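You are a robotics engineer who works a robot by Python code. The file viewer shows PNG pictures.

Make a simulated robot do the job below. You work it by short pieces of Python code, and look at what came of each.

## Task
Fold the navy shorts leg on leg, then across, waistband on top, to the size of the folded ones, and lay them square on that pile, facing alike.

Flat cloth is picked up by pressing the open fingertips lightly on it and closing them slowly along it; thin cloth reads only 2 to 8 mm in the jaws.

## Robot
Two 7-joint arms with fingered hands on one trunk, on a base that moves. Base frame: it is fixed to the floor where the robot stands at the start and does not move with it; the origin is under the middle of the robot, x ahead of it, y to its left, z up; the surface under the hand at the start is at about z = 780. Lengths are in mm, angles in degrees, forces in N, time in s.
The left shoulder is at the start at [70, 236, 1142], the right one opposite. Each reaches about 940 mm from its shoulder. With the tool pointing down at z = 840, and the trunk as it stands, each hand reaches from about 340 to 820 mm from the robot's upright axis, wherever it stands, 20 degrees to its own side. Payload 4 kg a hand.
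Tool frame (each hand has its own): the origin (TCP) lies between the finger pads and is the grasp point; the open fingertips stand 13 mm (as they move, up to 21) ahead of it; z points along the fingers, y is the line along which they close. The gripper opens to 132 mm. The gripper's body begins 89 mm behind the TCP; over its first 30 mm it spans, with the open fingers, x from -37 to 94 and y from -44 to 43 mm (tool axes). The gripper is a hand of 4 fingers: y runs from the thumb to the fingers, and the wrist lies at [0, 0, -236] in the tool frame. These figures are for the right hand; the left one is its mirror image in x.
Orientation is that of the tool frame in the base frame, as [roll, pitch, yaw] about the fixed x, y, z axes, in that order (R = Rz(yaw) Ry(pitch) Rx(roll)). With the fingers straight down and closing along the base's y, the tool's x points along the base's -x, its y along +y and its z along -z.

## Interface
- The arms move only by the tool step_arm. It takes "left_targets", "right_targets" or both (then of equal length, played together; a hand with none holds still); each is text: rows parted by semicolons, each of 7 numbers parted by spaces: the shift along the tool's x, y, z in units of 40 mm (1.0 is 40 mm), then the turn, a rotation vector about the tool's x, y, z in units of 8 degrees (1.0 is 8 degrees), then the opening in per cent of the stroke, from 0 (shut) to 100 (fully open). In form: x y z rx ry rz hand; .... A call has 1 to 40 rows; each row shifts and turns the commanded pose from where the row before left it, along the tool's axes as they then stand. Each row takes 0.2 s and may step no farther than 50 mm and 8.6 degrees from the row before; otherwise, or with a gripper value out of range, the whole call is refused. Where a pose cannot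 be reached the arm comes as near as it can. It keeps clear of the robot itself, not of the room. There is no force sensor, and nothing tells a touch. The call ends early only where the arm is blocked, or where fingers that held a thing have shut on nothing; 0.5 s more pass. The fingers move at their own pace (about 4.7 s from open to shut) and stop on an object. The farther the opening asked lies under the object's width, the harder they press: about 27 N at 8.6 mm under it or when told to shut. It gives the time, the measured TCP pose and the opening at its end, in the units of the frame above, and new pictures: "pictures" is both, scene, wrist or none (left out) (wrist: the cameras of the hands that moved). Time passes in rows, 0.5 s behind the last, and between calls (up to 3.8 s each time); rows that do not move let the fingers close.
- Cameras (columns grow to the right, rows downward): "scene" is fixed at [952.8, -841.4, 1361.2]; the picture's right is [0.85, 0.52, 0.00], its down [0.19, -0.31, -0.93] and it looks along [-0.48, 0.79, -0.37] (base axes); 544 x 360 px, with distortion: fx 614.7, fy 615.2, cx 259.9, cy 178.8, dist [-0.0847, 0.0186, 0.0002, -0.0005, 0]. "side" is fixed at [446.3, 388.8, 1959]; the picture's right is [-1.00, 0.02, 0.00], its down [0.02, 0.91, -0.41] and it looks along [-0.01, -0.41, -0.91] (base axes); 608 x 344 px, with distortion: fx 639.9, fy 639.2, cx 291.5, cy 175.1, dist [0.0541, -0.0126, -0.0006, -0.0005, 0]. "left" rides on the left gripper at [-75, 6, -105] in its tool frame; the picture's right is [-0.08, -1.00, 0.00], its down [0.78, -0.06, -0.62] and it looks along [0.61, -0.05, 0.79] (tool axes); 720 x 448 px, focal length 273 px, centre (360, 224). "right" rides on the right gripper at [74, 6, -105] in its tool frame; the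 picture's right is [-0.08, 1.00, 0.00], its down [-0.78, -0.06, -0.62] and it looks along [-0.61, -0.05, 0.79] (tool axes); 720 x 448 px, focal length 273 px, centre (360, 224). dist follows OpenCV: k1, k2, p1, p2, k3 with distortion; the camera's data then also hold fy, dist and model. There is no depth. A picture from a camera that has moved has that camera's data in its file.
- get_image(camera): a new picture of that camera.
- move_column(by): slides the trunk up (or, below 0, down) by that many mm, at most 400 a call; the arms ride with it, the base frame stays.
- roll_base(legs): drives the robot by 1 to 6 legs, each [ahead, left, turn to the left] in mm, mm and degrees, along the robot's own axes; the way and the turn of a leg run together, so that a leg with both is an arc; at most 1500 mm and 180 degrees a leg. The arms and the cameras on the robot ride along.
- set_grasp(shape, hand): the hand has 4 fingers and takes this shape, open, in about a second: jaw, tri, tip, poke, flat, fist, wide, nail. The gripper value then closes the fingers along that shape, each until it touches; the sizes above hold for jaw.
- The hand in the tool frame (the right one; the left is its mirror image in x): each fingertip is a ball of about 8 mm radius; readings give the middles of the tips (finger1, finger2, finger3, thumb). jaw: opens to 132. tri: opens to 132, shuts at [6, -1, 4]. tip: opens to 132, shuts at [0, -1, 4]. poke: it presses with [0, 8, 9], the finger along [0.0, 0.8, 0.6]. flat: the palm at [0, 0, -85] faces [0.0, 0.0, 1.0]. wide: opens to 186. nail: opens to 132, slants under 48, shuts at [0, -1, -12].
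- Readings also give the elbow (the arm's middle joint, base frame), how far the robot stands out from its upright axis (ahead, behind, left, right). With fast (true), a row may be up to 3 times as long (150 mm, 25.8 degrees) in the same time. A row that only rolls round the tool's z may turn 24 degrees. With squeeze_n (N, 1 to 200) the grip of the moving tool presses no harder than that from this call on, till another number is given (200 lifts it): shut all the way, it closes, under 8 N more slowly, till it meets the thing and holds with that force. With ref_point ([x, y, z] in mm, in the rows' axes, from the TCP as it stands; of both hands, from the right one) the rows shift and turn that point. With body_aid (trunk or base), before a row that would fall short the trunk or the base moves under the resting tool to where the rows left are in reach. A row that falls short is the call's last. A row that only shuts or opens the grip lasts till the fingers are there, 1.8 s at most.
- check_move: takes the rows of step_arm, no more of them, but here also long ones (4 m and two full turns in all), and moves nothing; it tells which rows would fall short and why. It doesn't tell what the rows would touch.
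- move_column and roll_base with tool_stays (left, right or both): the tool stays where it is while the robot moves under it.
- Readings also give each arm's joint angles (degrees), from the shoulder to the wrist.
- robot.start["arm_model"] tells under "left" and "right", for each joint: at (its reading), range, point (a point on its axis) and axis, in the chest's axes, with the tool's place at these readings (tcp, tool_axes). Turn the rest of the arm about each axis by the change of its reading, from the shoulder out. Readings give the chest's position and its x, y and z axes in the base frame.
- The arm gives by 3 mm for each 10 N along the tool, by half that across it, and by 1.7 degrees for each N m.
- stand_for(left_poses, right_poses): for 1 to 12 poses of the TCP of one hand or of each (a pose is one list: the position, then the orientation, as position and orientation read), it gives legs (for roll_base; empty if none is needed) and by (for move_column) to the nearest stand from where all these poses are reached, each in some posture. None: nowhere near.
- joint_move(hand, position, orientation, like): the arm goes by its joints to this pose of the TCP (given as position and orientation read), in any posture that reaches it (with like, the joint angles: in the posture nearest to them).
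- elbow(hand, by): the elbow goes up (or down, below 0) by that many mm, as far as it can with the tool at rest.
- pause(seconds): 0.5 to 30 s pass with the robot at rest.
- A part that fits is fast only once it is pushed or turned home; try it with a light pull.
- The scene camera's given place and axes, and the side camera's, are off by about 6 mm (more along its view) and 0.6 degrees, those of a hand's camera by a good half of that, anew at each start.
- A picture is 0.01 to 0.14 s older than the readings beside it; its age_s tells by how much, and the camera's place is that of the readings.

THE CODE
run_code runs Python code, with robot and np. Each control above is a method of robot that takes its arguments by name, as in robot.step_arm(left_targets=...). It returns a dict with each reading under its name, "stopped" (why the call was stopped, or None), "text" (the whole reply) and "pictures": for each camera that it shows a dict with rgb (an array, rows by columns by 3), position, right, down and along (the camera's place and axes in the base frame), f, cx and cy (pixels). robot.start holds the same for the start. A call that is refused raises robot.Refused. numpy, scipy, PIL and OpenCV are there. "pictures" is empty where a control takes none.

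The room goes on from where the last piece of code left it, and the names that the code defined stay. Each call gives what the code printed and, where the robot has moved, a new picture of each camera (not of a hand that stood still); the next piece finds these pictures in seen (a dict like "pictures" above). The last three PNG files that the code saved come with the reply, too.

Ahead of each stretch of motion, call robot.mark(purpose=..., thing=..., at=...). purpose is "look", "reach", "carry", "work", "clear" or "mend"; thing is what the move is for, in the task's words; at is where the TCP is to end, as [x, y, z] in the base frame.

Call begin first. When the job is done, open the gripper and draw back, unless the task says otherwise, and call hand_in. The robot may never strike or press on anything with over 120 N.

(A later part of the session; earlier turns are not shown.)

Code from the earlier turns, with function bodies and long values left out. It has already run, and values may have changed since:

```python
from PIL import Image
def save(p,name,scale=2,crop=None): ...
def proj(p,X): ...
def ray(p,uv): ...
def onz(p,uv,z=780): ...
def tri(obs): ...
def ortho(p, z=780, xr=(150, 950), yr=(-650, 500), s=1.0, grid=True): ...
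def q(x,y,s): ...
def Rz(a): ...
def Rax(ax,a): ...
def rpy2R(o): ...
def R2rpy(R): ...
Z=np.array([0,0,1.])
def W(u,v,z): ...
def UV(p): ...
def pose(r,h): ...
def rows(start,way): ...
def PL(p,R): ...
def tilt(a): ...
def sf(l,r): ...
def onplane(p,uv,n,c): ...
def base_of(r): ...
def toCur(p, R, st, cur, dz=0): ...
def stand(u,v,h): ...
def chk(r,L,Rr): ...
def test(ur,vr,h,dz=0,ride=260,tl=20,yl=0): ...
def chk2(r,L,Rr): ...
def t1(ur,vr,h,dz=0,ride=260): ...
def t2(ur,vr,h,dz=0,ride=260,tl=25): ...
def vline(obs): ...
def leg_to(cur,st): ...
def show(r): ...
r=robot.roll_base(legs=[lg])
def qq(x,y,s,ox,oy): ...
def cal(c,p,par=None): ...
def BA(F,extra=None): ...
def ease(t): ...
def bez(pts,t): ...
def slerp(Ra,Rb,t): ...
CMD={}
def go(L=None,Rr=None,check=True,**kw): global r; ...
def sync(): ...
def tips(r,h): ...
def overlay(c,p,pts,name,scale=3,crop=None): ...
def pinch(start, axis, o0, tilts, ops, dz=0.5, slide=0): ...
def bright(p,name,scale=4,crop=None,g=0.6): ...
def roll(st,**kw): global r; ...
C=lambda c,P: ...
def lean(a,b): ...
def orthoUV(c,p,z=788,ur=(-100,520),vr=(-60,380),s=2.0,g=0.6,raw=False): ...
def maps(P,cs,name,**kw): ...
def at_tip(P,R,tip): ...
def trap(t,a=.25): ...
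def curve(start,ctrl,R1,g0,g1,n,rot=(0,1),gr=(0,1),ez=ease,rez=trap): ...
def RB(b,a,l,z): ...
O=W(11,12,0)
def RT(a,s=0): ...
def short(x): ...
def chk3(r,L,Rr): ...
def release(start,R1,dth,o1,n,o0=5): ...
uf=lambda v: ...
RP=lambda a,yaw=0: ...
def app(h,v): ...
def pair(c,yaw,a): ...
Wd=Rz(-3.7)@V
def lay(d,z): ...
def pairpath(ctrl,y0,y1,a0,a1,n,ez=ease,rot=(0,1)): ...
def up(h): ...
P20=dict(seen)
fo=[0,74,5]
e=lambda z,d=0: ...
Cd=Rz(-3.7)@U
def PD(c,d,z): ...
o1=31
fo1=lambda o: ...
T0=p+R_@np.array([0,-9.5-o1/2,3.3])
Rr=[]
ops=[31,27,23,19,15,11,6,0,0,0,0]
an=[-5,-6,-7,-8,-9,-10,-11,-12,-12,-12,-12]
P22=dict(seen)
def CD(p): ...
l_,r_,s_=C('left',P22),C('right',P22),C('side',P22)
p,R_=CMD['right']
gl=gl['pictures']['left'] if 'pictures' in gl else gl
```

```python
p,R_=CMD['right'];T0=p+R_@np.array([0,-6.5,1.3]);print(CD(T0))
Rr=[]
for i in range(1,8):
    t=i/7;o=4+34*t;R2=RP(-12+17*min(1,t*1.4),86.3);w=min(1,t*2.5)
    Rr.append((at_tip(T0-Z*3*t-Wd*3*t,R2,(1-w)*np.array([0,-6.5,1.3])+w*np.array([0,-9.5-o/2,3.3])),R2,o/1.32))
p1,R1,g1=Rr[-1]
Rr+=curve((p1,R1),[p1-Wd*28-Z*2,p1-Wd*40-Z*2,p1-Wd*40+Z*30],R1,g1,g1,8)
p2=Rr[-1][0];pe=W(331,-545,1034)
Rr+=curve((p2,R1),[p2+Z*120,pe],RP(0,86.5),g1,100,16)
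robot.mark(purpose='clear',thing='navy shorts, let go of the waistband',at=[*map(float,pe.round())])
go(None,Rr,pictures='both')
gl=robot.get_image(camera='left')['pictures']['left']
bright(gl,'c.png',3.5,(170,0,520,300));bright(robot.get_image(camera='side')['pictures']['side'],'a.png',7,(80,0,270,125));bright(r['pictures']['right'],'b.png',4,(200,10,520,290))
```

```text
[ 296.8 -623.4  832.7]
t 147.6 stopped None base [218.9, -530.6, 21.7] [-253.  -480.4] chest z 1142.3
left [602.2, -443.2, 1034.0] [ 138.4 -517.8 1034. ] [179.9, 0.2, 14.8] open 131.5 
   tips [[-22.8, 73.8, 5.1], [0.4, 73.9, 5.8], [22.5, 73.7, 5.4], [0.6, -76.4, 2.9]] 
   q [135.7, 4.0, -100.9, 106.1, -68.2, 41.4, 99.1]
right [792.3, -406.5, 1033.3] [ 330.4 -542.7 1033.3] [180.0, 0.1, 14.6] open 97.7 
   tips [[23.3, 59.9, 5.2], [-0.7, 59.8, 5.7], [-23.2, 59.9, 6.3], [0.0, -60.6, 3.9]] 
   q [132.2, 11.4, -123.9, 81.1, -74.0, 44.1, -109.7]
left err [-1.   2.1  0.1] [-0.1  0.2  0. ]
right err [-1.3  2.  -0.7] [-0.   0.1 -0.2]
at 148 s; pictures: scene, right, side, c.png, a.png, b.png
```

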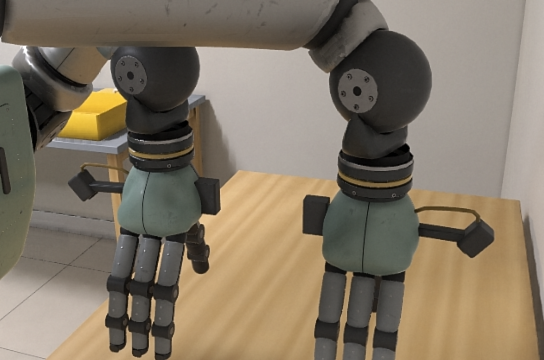

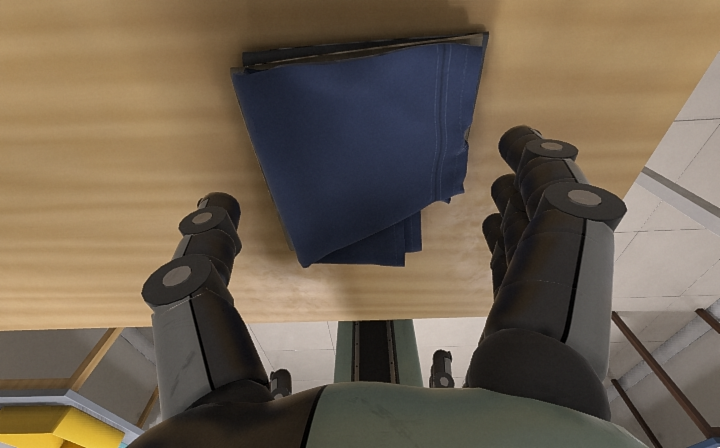

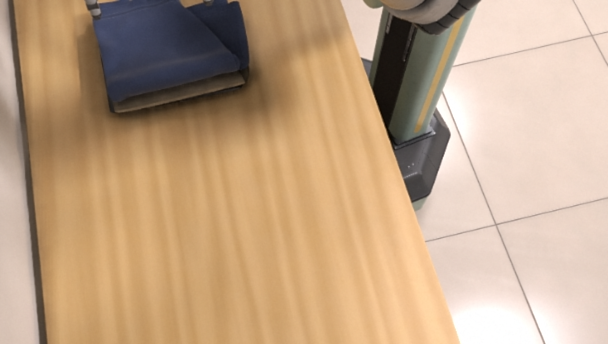

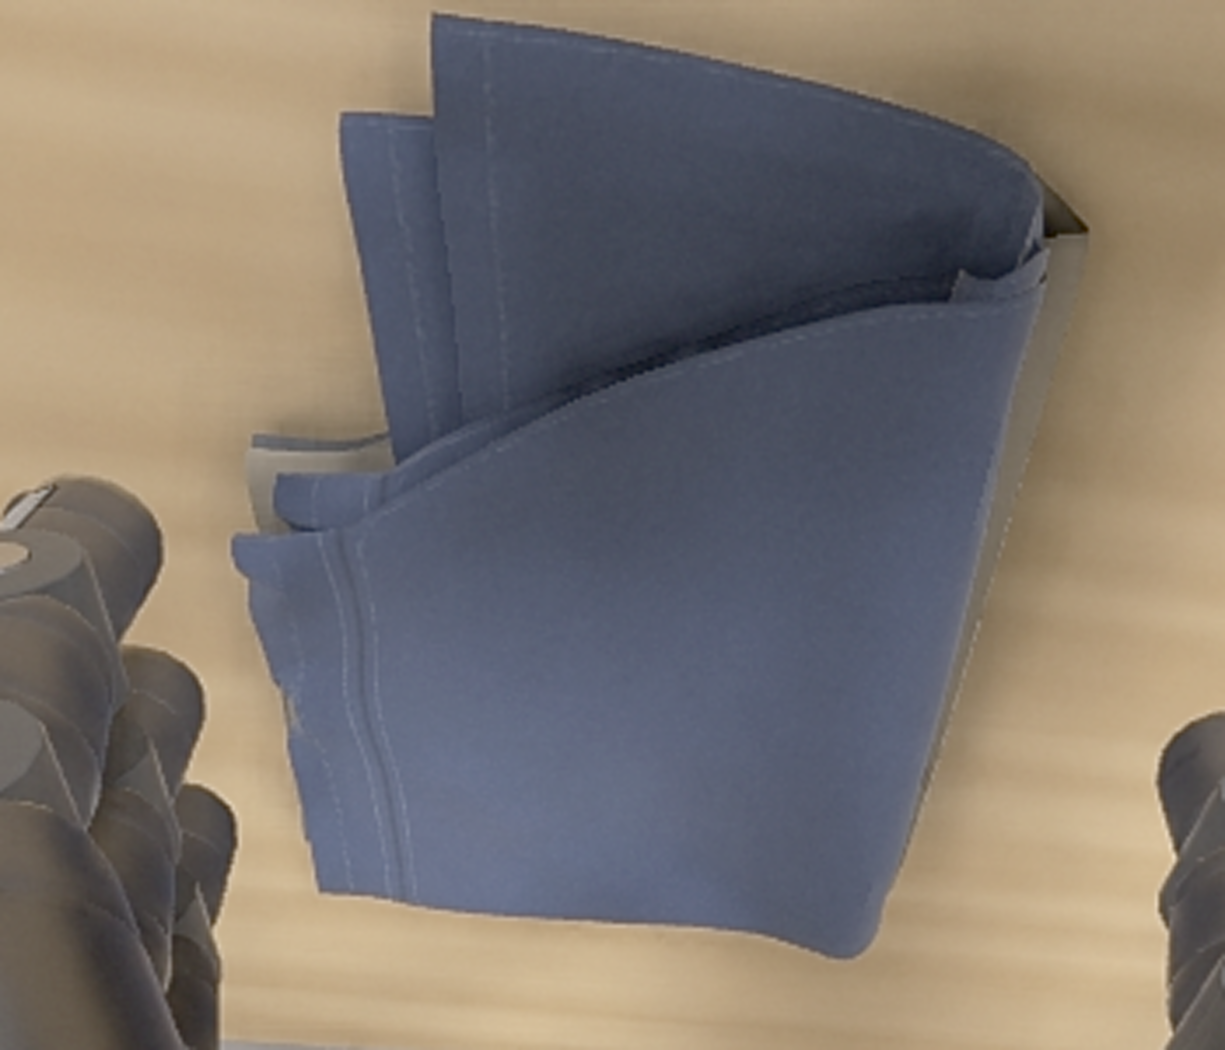

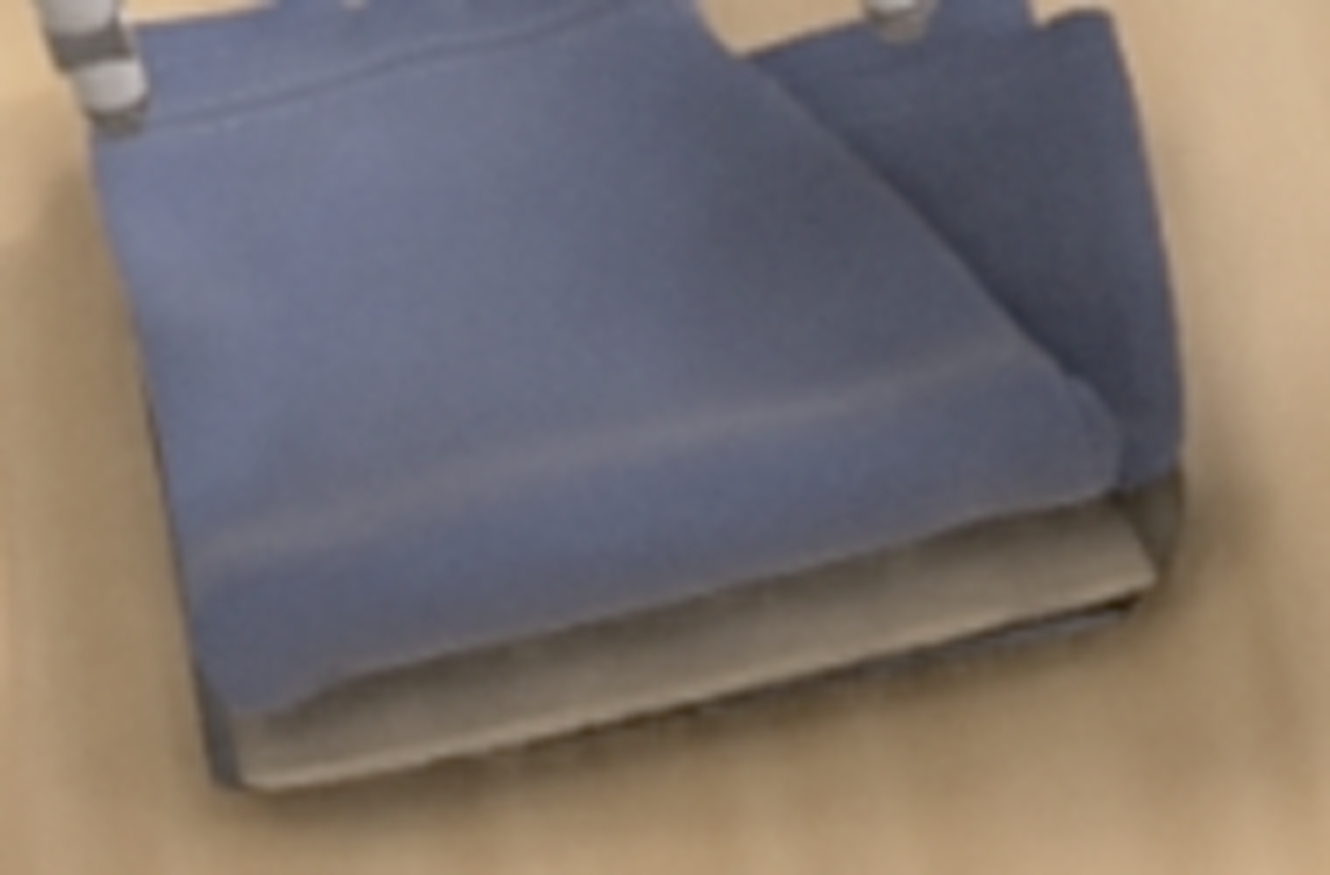

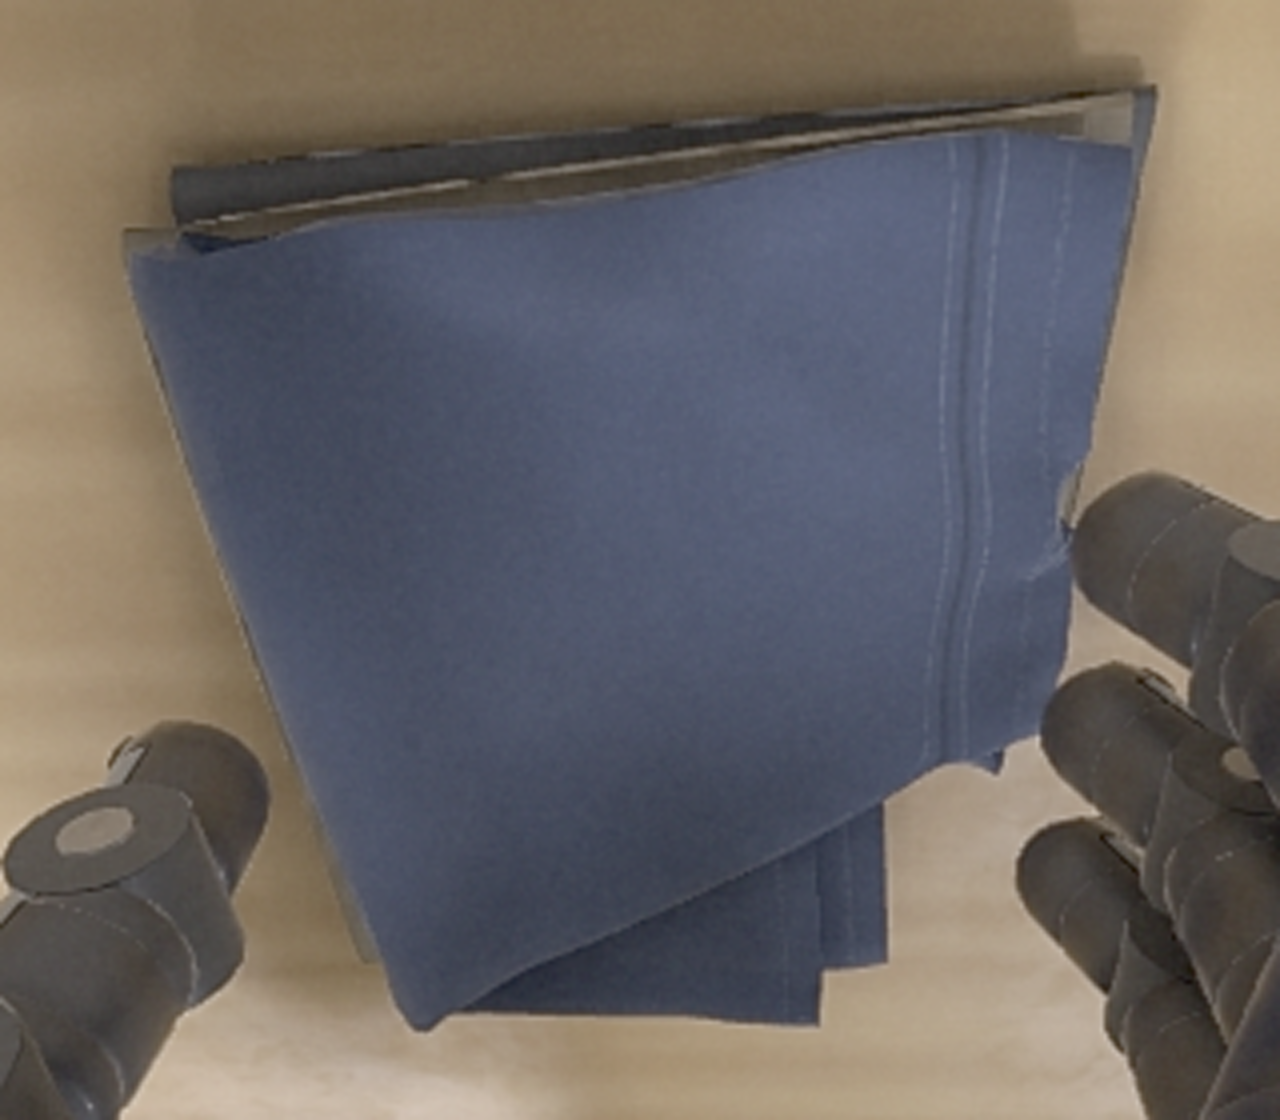

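```python
P23=dict(seen);P23['left']=robot.get_image(camera='left')['pictures']['left']
l_,r_,s_=C('left',P23),C('right',P23),C('side',P23)
L35=lambda x,y:qq(x,y,3.5,170,0);R4=lambda x,y:qq(x,y,4,200,10)
for n,o in[('fold far top',[(l_,L35(842,958)),(r_,R4(160,262))]),('fold near',[(l_,L35(1046,253)),(r_,R4(425,1030))]),('waist far',[(l_,L35(320,890)),(r_,R4(1132,150))]),('waist near top',[(l_,L35(234,537)),(r_,(464,191))]),('waist near low',[(l_,L35(276,477)),(r_,R4(999,772))]),('hem up',[(l_,L35(432,14)),(r_,R4(819,1025))]),('hem low',[(l_,L35(341,113)),(r_,R4(886,962))]),('pile fold near',[(l_,L35(1088,234)),(r_,R4(368,962))]),('pile fold far',[(r_,R4(124,232)),(s_,qq(245,783,7,80,0))]),('pile waist near',[(l_,L35(248,451)),(C('right',P20),(464,194))])]:
    p_,e_=tri(o);print(n,CD(p_),e_)
# fold silhouette: tangent rays from the hand camera and from the side camera
for a,b in[(L35(965,600),qq(780,570,7,80,0)),(L35(915,800),qq(520,635,7,80,0))]:
    for z in(825,835,845): print(z,CD(onz(l_,a,z)),CD(onz(s_,b,z)))
kw=dict(z=830,s=1.8,ur=(20,440),vr=(-720,-350),g=.6)
Image.fromarray(np.hstack([orthoUV(c,P23[c],**kw) for c in('left','right')])).save('a.png')
print(r['right_opening'],robot.get_image(camera='right').get('right_opening'))
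```

```text
fold far top [ 400.5 -414.4  860.3] [1.4, 1.4]
fold near [ 132.9 -415.2  852.7] [2.6, 2.6]
waist far [ 401.2 -641.5  836.4] [1.9, 1.9]
waist near top [ 239.9 -649.1  833.2] [1.2, 1.2]
waist near low [ 219.8 -633.4  828.7] [1.0, 1.0]
hem up [  96.4 -574.2  827.7] [1.0, 1.0]
hem low [ 119.9 -602.8  816.7] [1.2, 1.2]
pile fold near [ 132.3 -386.8  811.1] [0.2, 0.2]
pile fold far [ 401.2 -385.3  809.6] [0.1, 0.1]
pile waist near [ 219.  -649.2  809.4] [0.8, 0.8]
825 [ 246.9 -395.8  825. ] [ 236.1 -404.2  825. ]
835 [ 242.1 -399.6  835. ] [ 236.  -397.7  835. ]
845 [ 237.3 -403.4  845. ] [ 236.  -391.2  845. ]
825 [ 339.3 -391.7  825. ] [ 313.8 -403.   825. ]
835 [ 331.5 -395.6  835. ] [ 313.1 -396.5  835. ]
845 [ 323.8 -399.5  845. ] [ 312.3 -390.   845. ]
97.7 None
at 148 s; pictures: a.png
```

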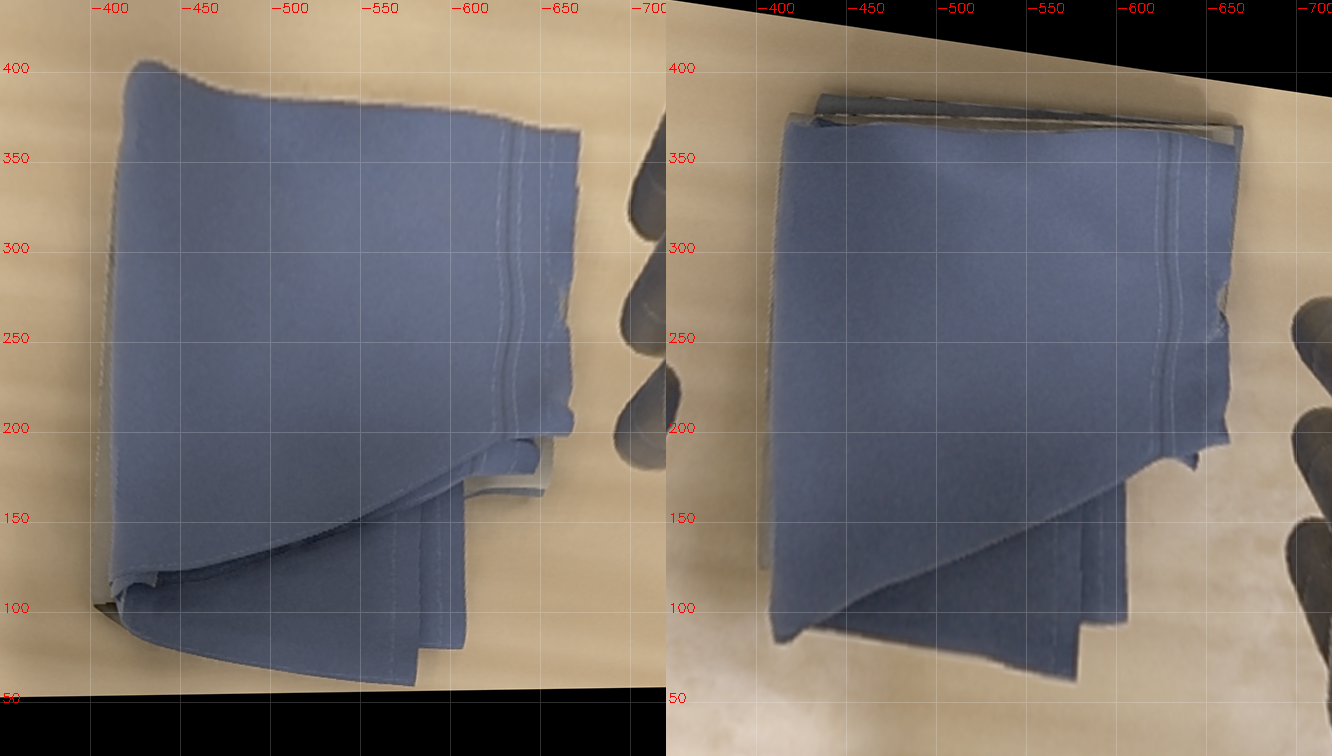

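```python
Rq=RP(-8,86.3)
def pat(h,c):
    e2=lambda d,z:at_tip(PD(c,d,z),Rq,fo)
    w=curve(CMD[h],[e2(-450,990),e2(-432,930),e2(-430,872)],Rq,100,100,10)
    w+=curve(w[-1][:2],[e2(-428,848),e2(-417,831)],Rq,100,100,6)
    return w+[w[-1]]*4
L=pat('left',185);Rr=pat('right',352)
robot.mark(purpose='work',thing='navy shorts, press the fold flat',at=[*map(float,Rr[-1][0].round())])
if go(L,Rr,pictures='wrist'):
    Pp=r['pictures']
    bright(Pp['left'],'a.png',2,None);bright(Pp['right'],'b.png',2,None)
    for h in('left','right'): print([CD(t) for t in tips(r,h)])
```

```text
t 152.4 stopped None base [218.9, -530.6, 21.7] [-253.  -480.4] chest z 1143.0
left [573.5, -280.2, 847.4] [ 162.3 -354.1  847.4] [-173.0, -0.3, 14.6] open 131.9 
   tips [[-22.8, 73.8, 5.1], [0.8, 74.2, 5.9], [22.5, 73.7, 5.4], [0.6, -76.4, 2.9]] 
   q [120.4, 16.5, -121.6, 121.4, -63.9, 13.9, 92.2]
right [733.8, -238.0, 846.4] [ 327.7 -364.3  846.4] [-172.5, 0.1, 14.4] open 131.1 
   tips [[23.0, 74.2, 4.7], [-0.3, 73.6, 4.8], [-22.9, 73.7, 5.3], [-0.2, -75.3, 4.2]] 
   q [107.9, -4.4, -119.0, 69.7, -58.6, 27.8, -93.9]
left err [-0.6  1.5  1.1] [-0.9 -0.5 -0. ]
right err [-1.9  1.6  0.1] [-0.5 -0.  -0.2]
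[array([ 162.1, -415.5,  833.2]), array([ 185.7, -415.8,  832.5]), array([ 207.4, -415.3,  833.2]), array([ 185.4, -266.7,  853.8])]
[array([ 373.3, -415.4,  832. ]), array([ 350. , -414.8,  832. ]), array([ 327.4, -414.7,  831.6]), array([ 350.6, -267.2,  852.1])]
at 153 s; pictures: scene, right, left, side, a.png, b.png
```

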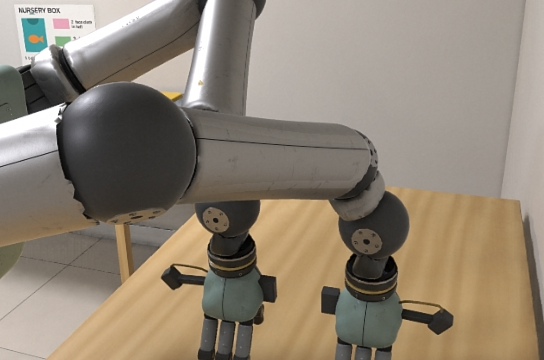

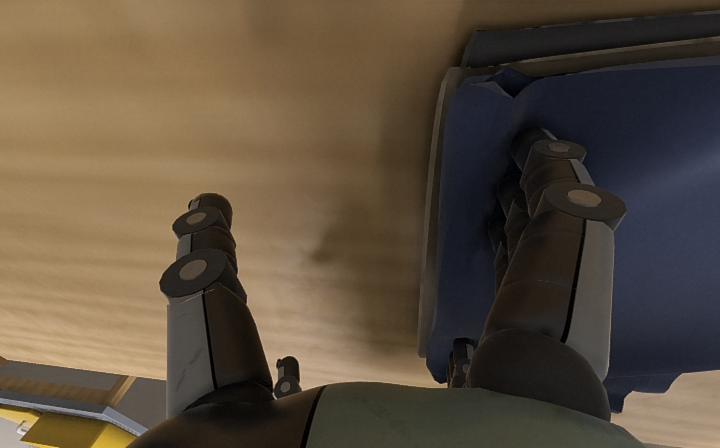

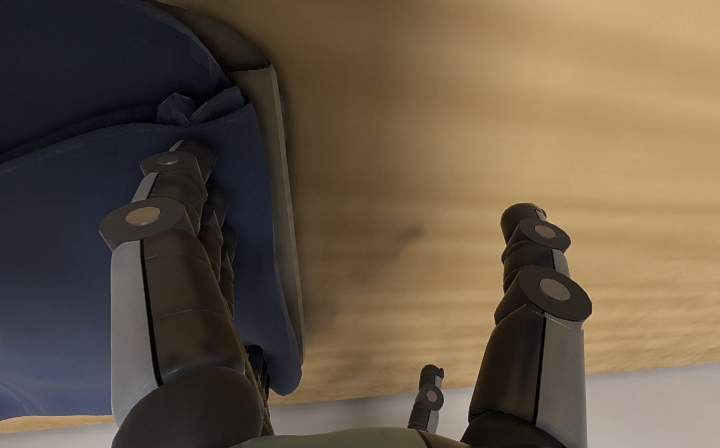

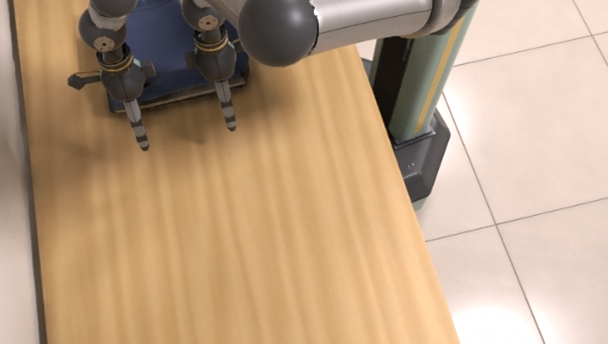

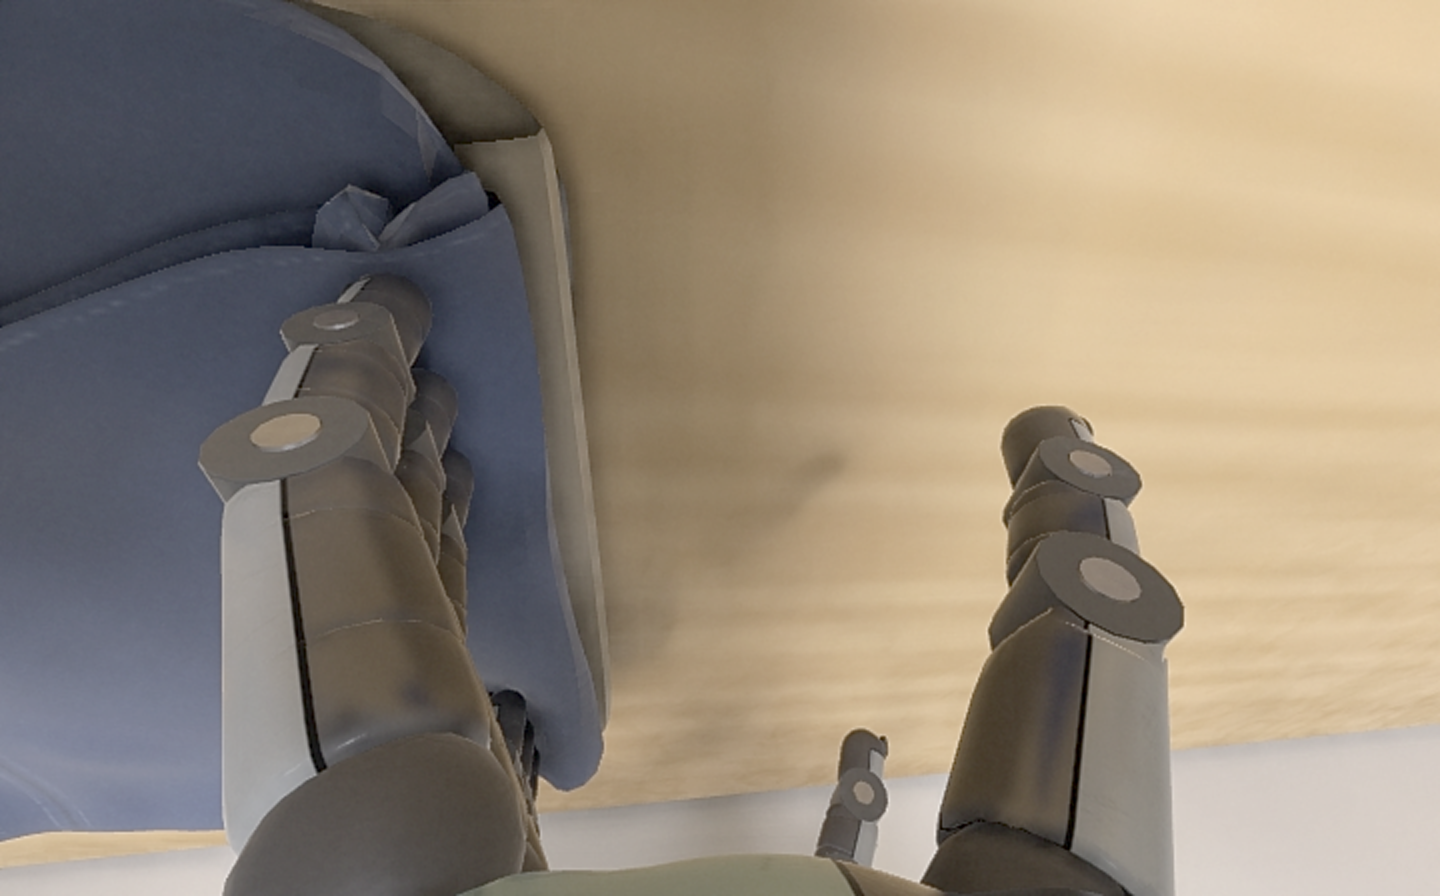

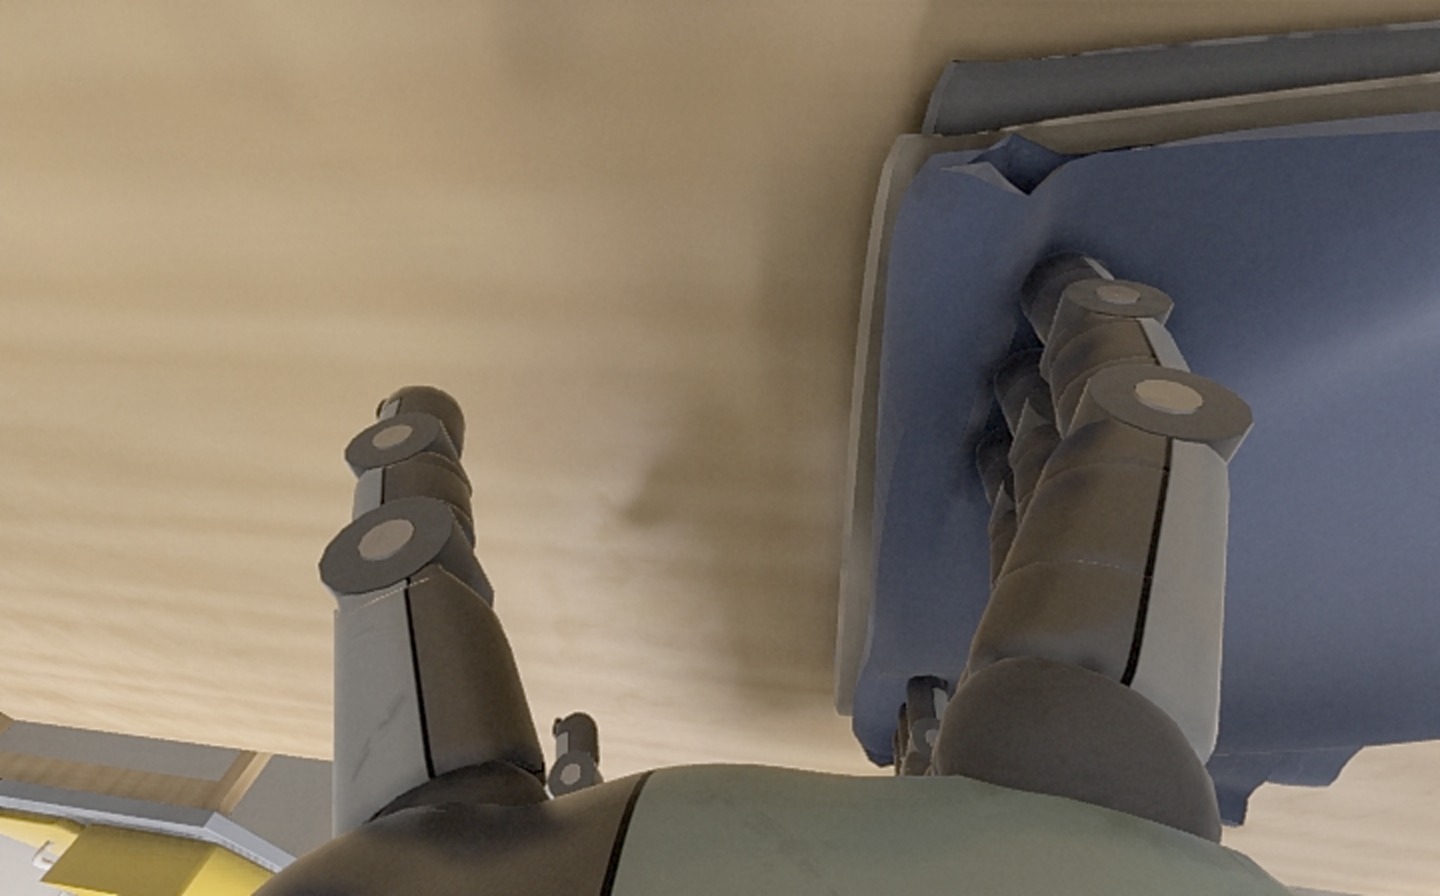

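```python
def away(h,pe):
    p=CMD[h][0];return curve(CMD[h],[p+Z*90,p+Z*170-Wd*30,pe],RP(0,86.5),100,100,14)
L=away('left',W(138,-505,1040));Rr=away('right',W(331,-520,1040))
robot.mark(purpose='clear',thing='folded navy shorts on the pile',at=[*map(float,Rr[-1][0].round())])
go(L,Rr,pictures='both')
P24=dict(r['pictures']);P24['side']=robot.get_image(camera='side')['pictures']['side']
bright(P24['left'],'c.png',3.5,(170,0,520,300));bright(P24['side'],'a.png',7,(80,0,270,125));bright(P24['right'],'b.png',4,(220,10,540,290))
```

```text
t 156.0 stopped None base [218.9, -530.6, 21.7] [-253.  -480.4] chest z 1141.4
left [596.7, -429.1, 1039.5] [ 137.6 -502.7 1039.5] [-179.9, -0.1, 14.8] open 131.9 
   tips [[-22.7, 74.3, 6.7], [0.5, 73.6, 4.4], [23.7, 74.2, 5.7], [-0.4, -74.9, 3.9]] 
   q [136.6, 6.3, -101.0, 107.9, -68.7, 41.9, 98.3]
right [785.2, -383.3, 1039.5] [ 330.9 -518.4 1039.5] [-179.9, -0.1, 14.8] open 130.7 
   tips [[23.0, 74.2, 4.7], [-0.3, 73.6, 4.8], [-22.9, 73.7, 5.3], [0.2, -75.5, 2.4]] 
   q [134.0, 7.2, -126.6, 79.2, -70.2, 47.9, -107.0]
left err [-1.1  2.  -0.5] [ 0.1 -0.1  0. ]
right err [-0.6  1.5 -0.5] [ 0.1 -0.1  0. ]
at 156 s; pictures: scene, right, left, side, c.png, a.png, b.png
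```

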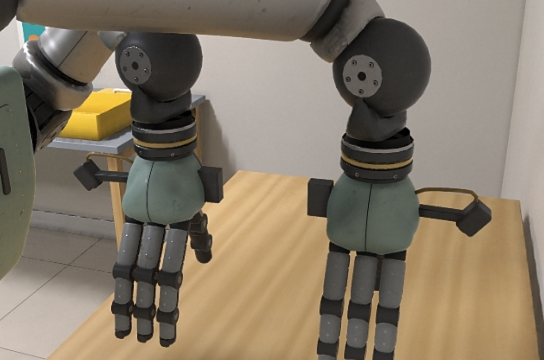

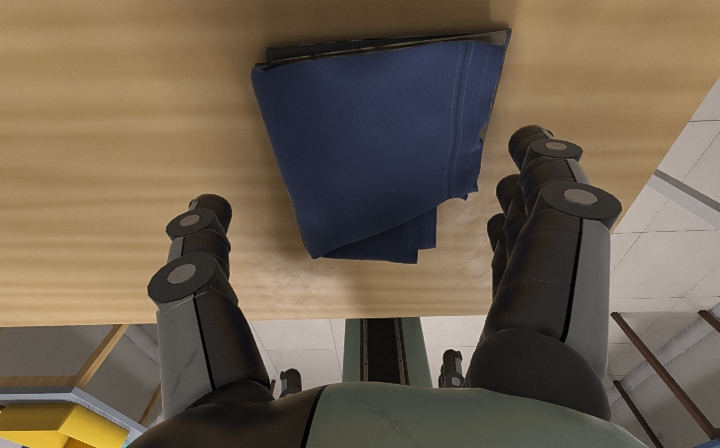

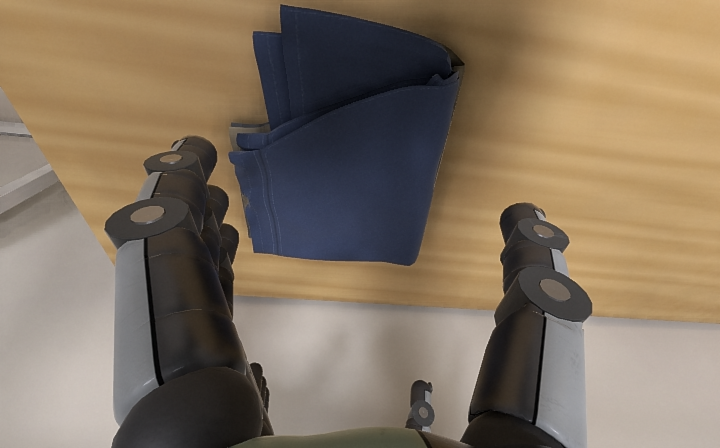

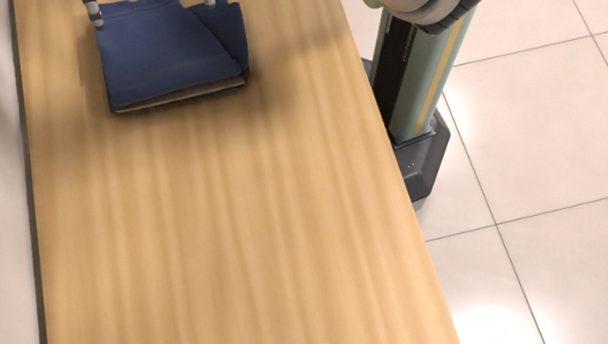

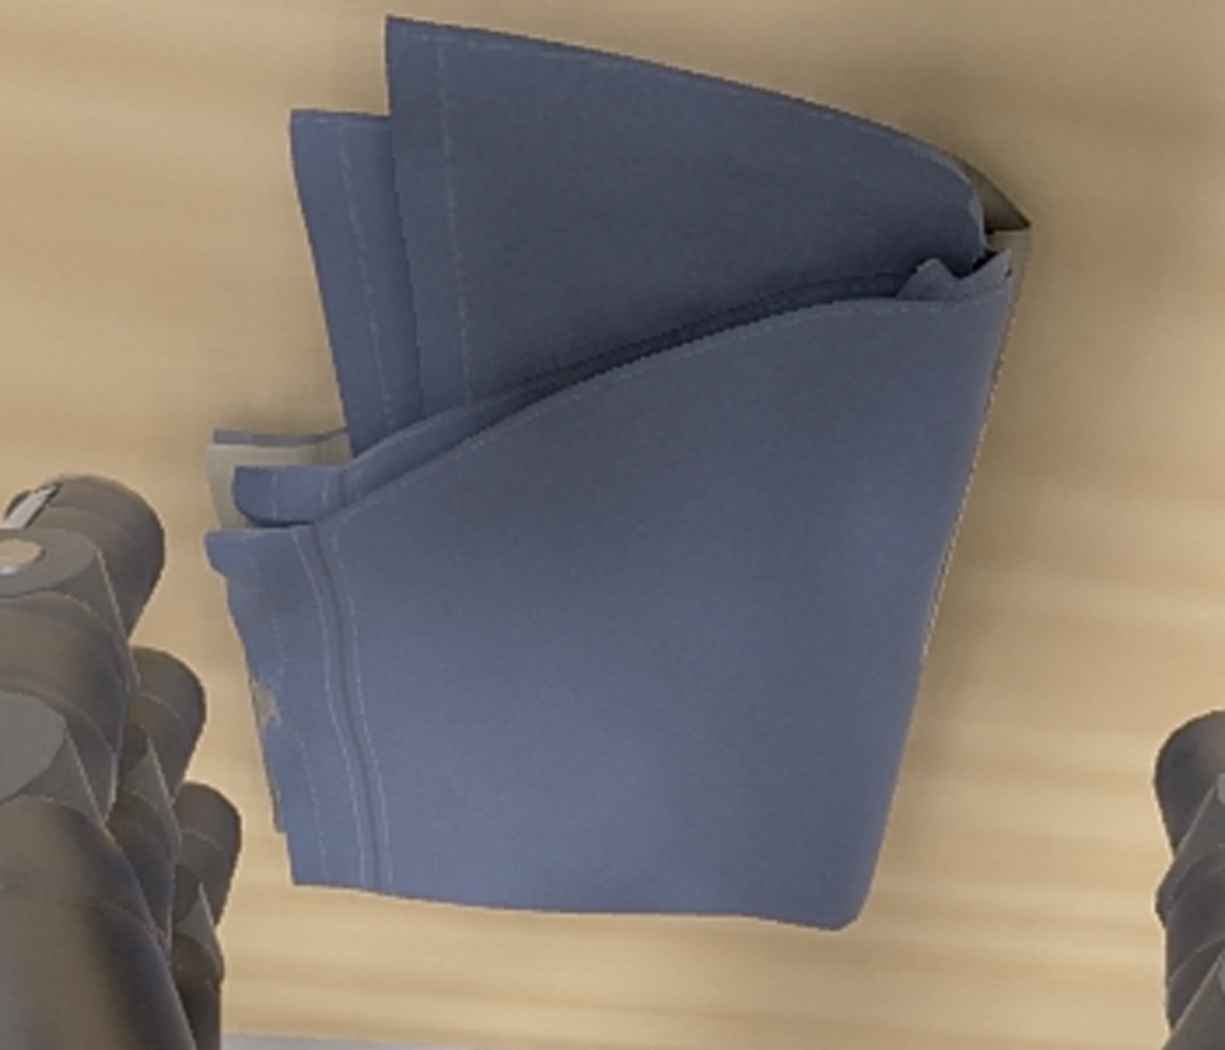

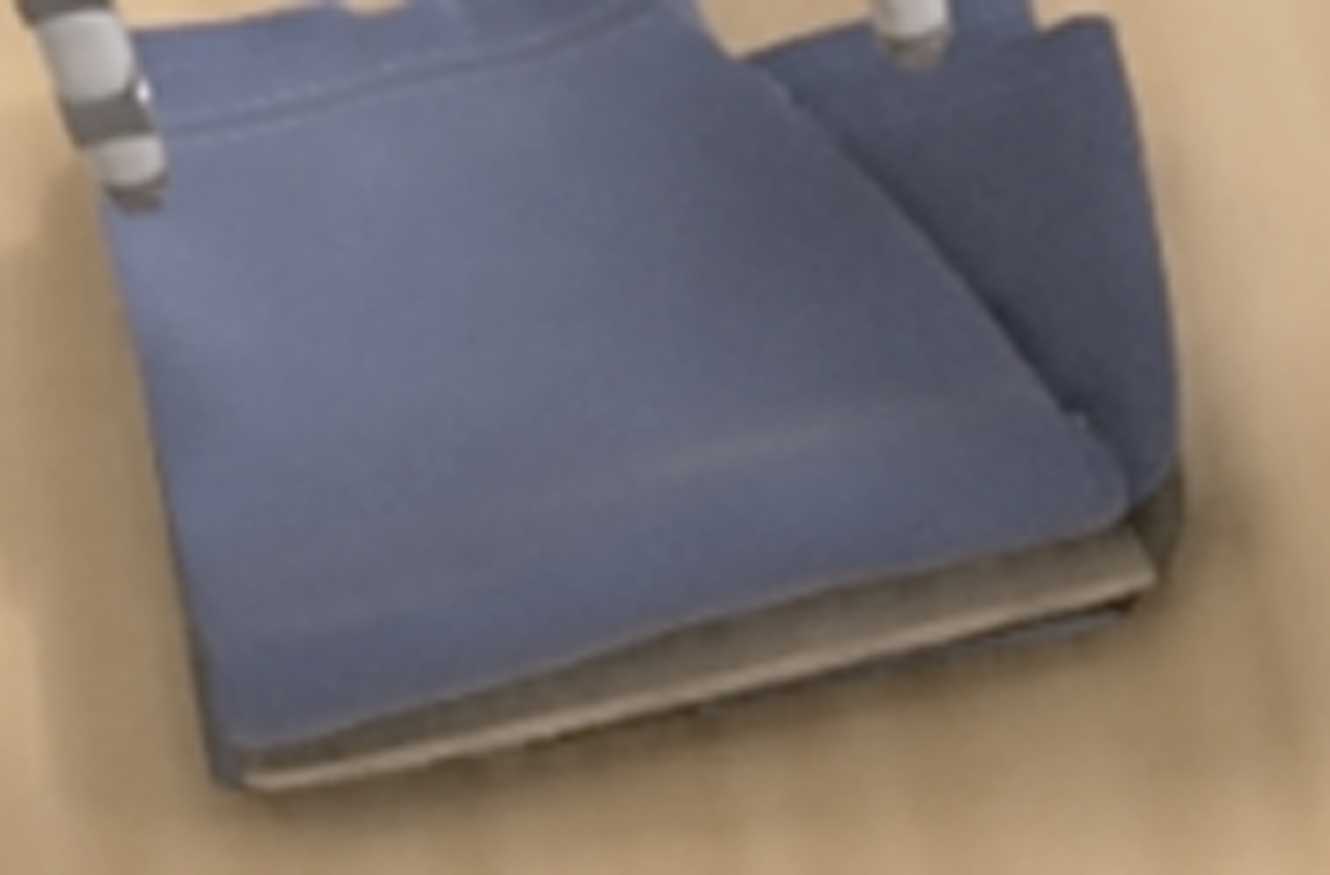

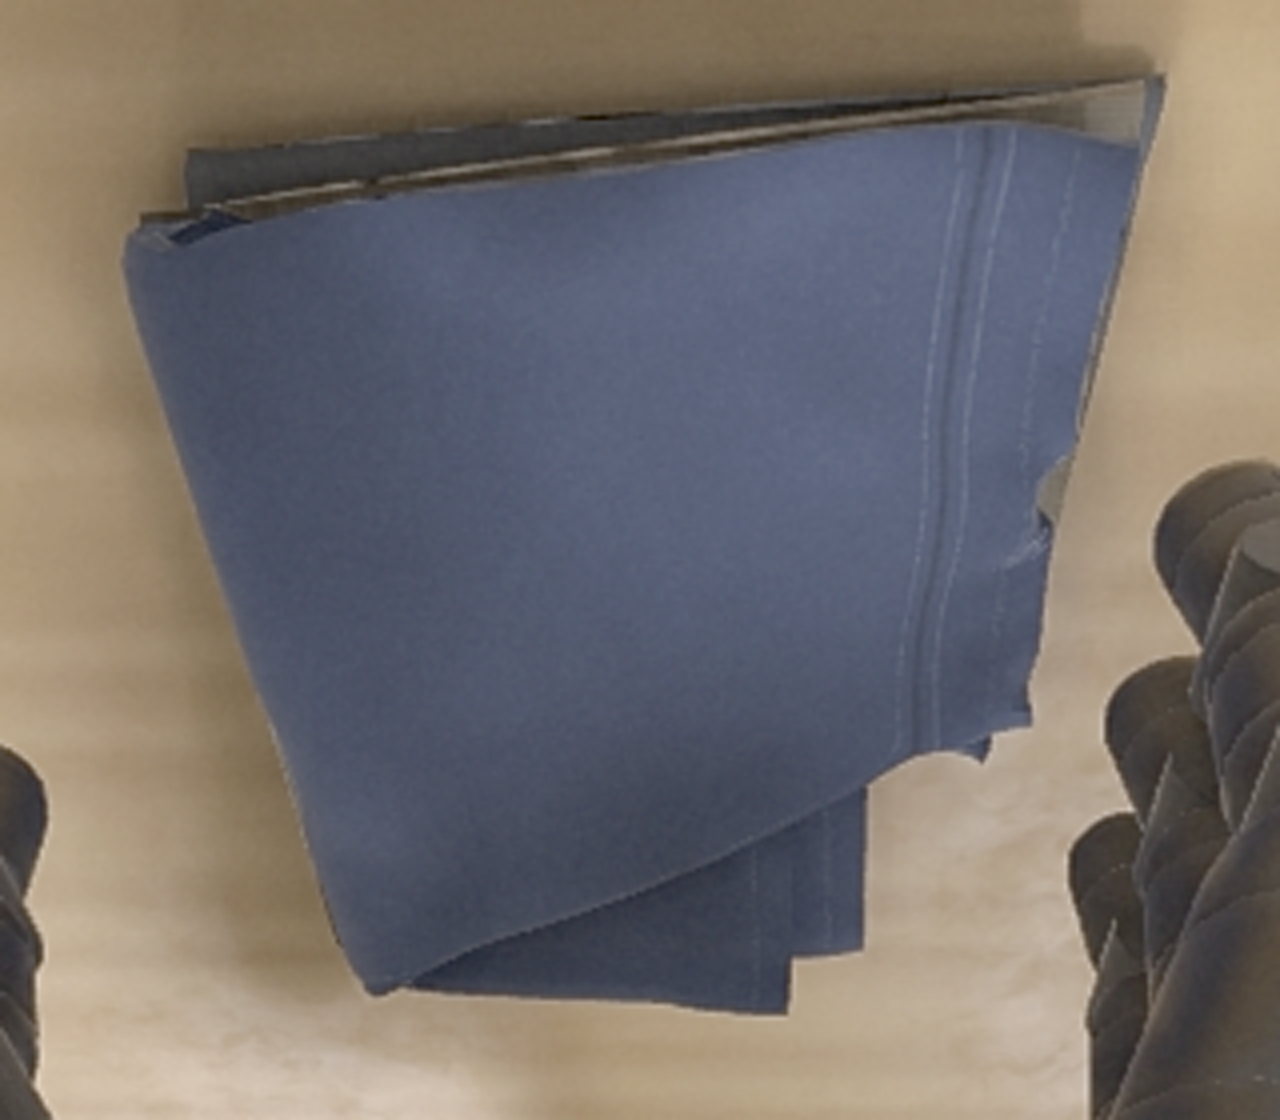

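```python
l_,r_,s_=C('left',P24),C('right',P24),C('side',P24)
L35=lambda x,y:qq(x,y,3.5,170,0);R4=lambda x,y:qq(x,y,4,220,10)
for n,o in[('fold far',[(l_,L35(850,925)),(r_,R4(130,240))]),('fold near',[(l_,L35(1008,252)),(r_,R4(376,995))]),('waist far',[(l_,L35(295,883)),(r_,R4(1139,149))]),('waist near top',[(l_,L35(207,533)),(r_,R4(1030,724))]),('hem up',[(l_,L35(387,17)),(r_,R4(788,1014))]),('hem low',[(l_,L35(291,111)),(r_,R4(862,950))]),('pile fold near',[(l_,L35(1031,228)),(s_,qq(1155,578,7,80,0))]),('pile fold far',[(r_,R4(141,215)),(s_,qq(245,783,7,80,0))])]:
    p_,e_=tri(o);print(n,CD(p_),e_)
for a,b in[(L35(935,600),qq(780,595,7,80,0)),(L35(890,800),qq(450,695,7,80,0))]:
    for z in(825,835): print(z,CD(onz(l_,a,z)),CD(onz(s_,b,z)))
g=robot.get_image(camera='side')['pictures']['side']
print('change since last picture',np.abs(g['rgb'][:125,80:270].astype(float)-P24['side']['rgb'][:125,80:270]).mean())
bright(g,'a.png',5,(60,0,290,140))
```

```text
fold far [ 400.1 -393.4  846.4] [0.0, 0.0]
fold near [ 134.7 -402.7  842.9] [1.3, 1.3]
waist far [ 399.1 -637.4  840. ] [1.7, 1.7]
waist near top [ 238.4 -641.9  838. ] [1.4, 1.4]
hem up [  97.  -570.6  829.2] [0.8, 0.8]
hem low [ 119.9 -601.9  817.1] [1.0, 1.0]
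pile fold near [ 130.8 -383.9  806.1] [1.9, 1.9]
pile fold far [ 401.2 -385.   810.1] [0.1, 0.1]
825 [ 250.1 -388.4  825. ] [ 237.9 -395.8  825. ]
835 [ 245.2 -391.9  835. ] [ 237.9 -389.4  835. ]
825 [ 344.7 -383.8  825. ] [ 337.2 -388.6  825. ]
835 [ 336.8 -387.4  835. ] [ 336.2 -382.2  835. ]
change since last picture 0.8881263157894737
at 156 s; pictures: a.png
```

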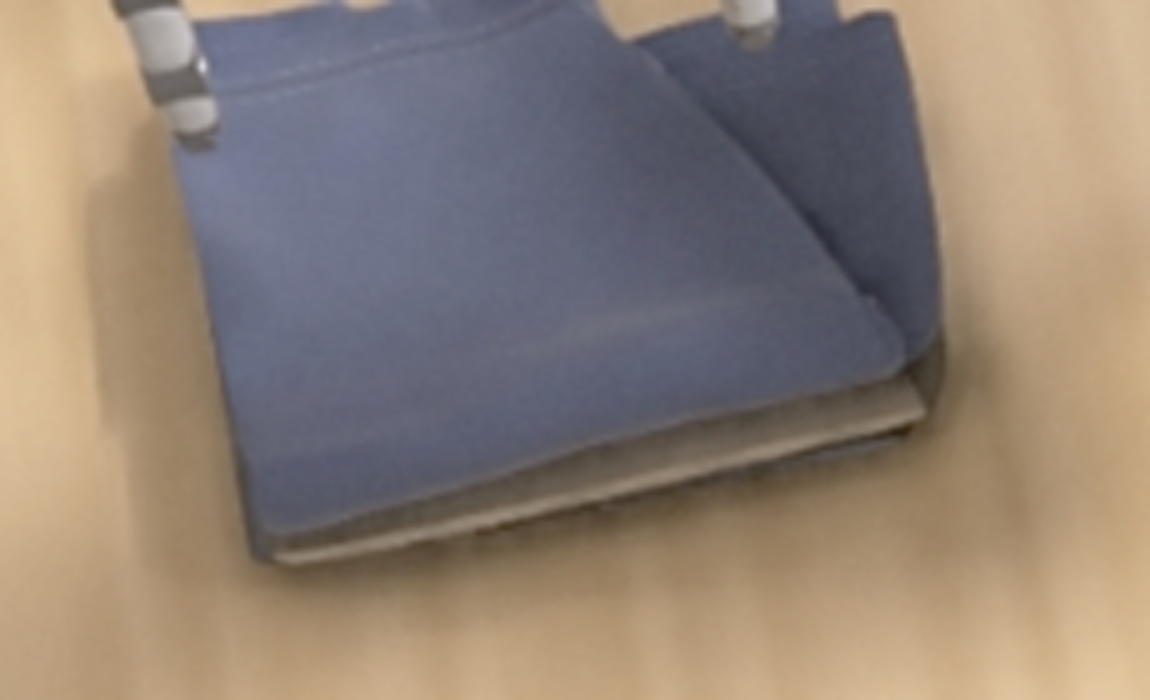

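Request:
hand_in()

```text
Handed in.
```

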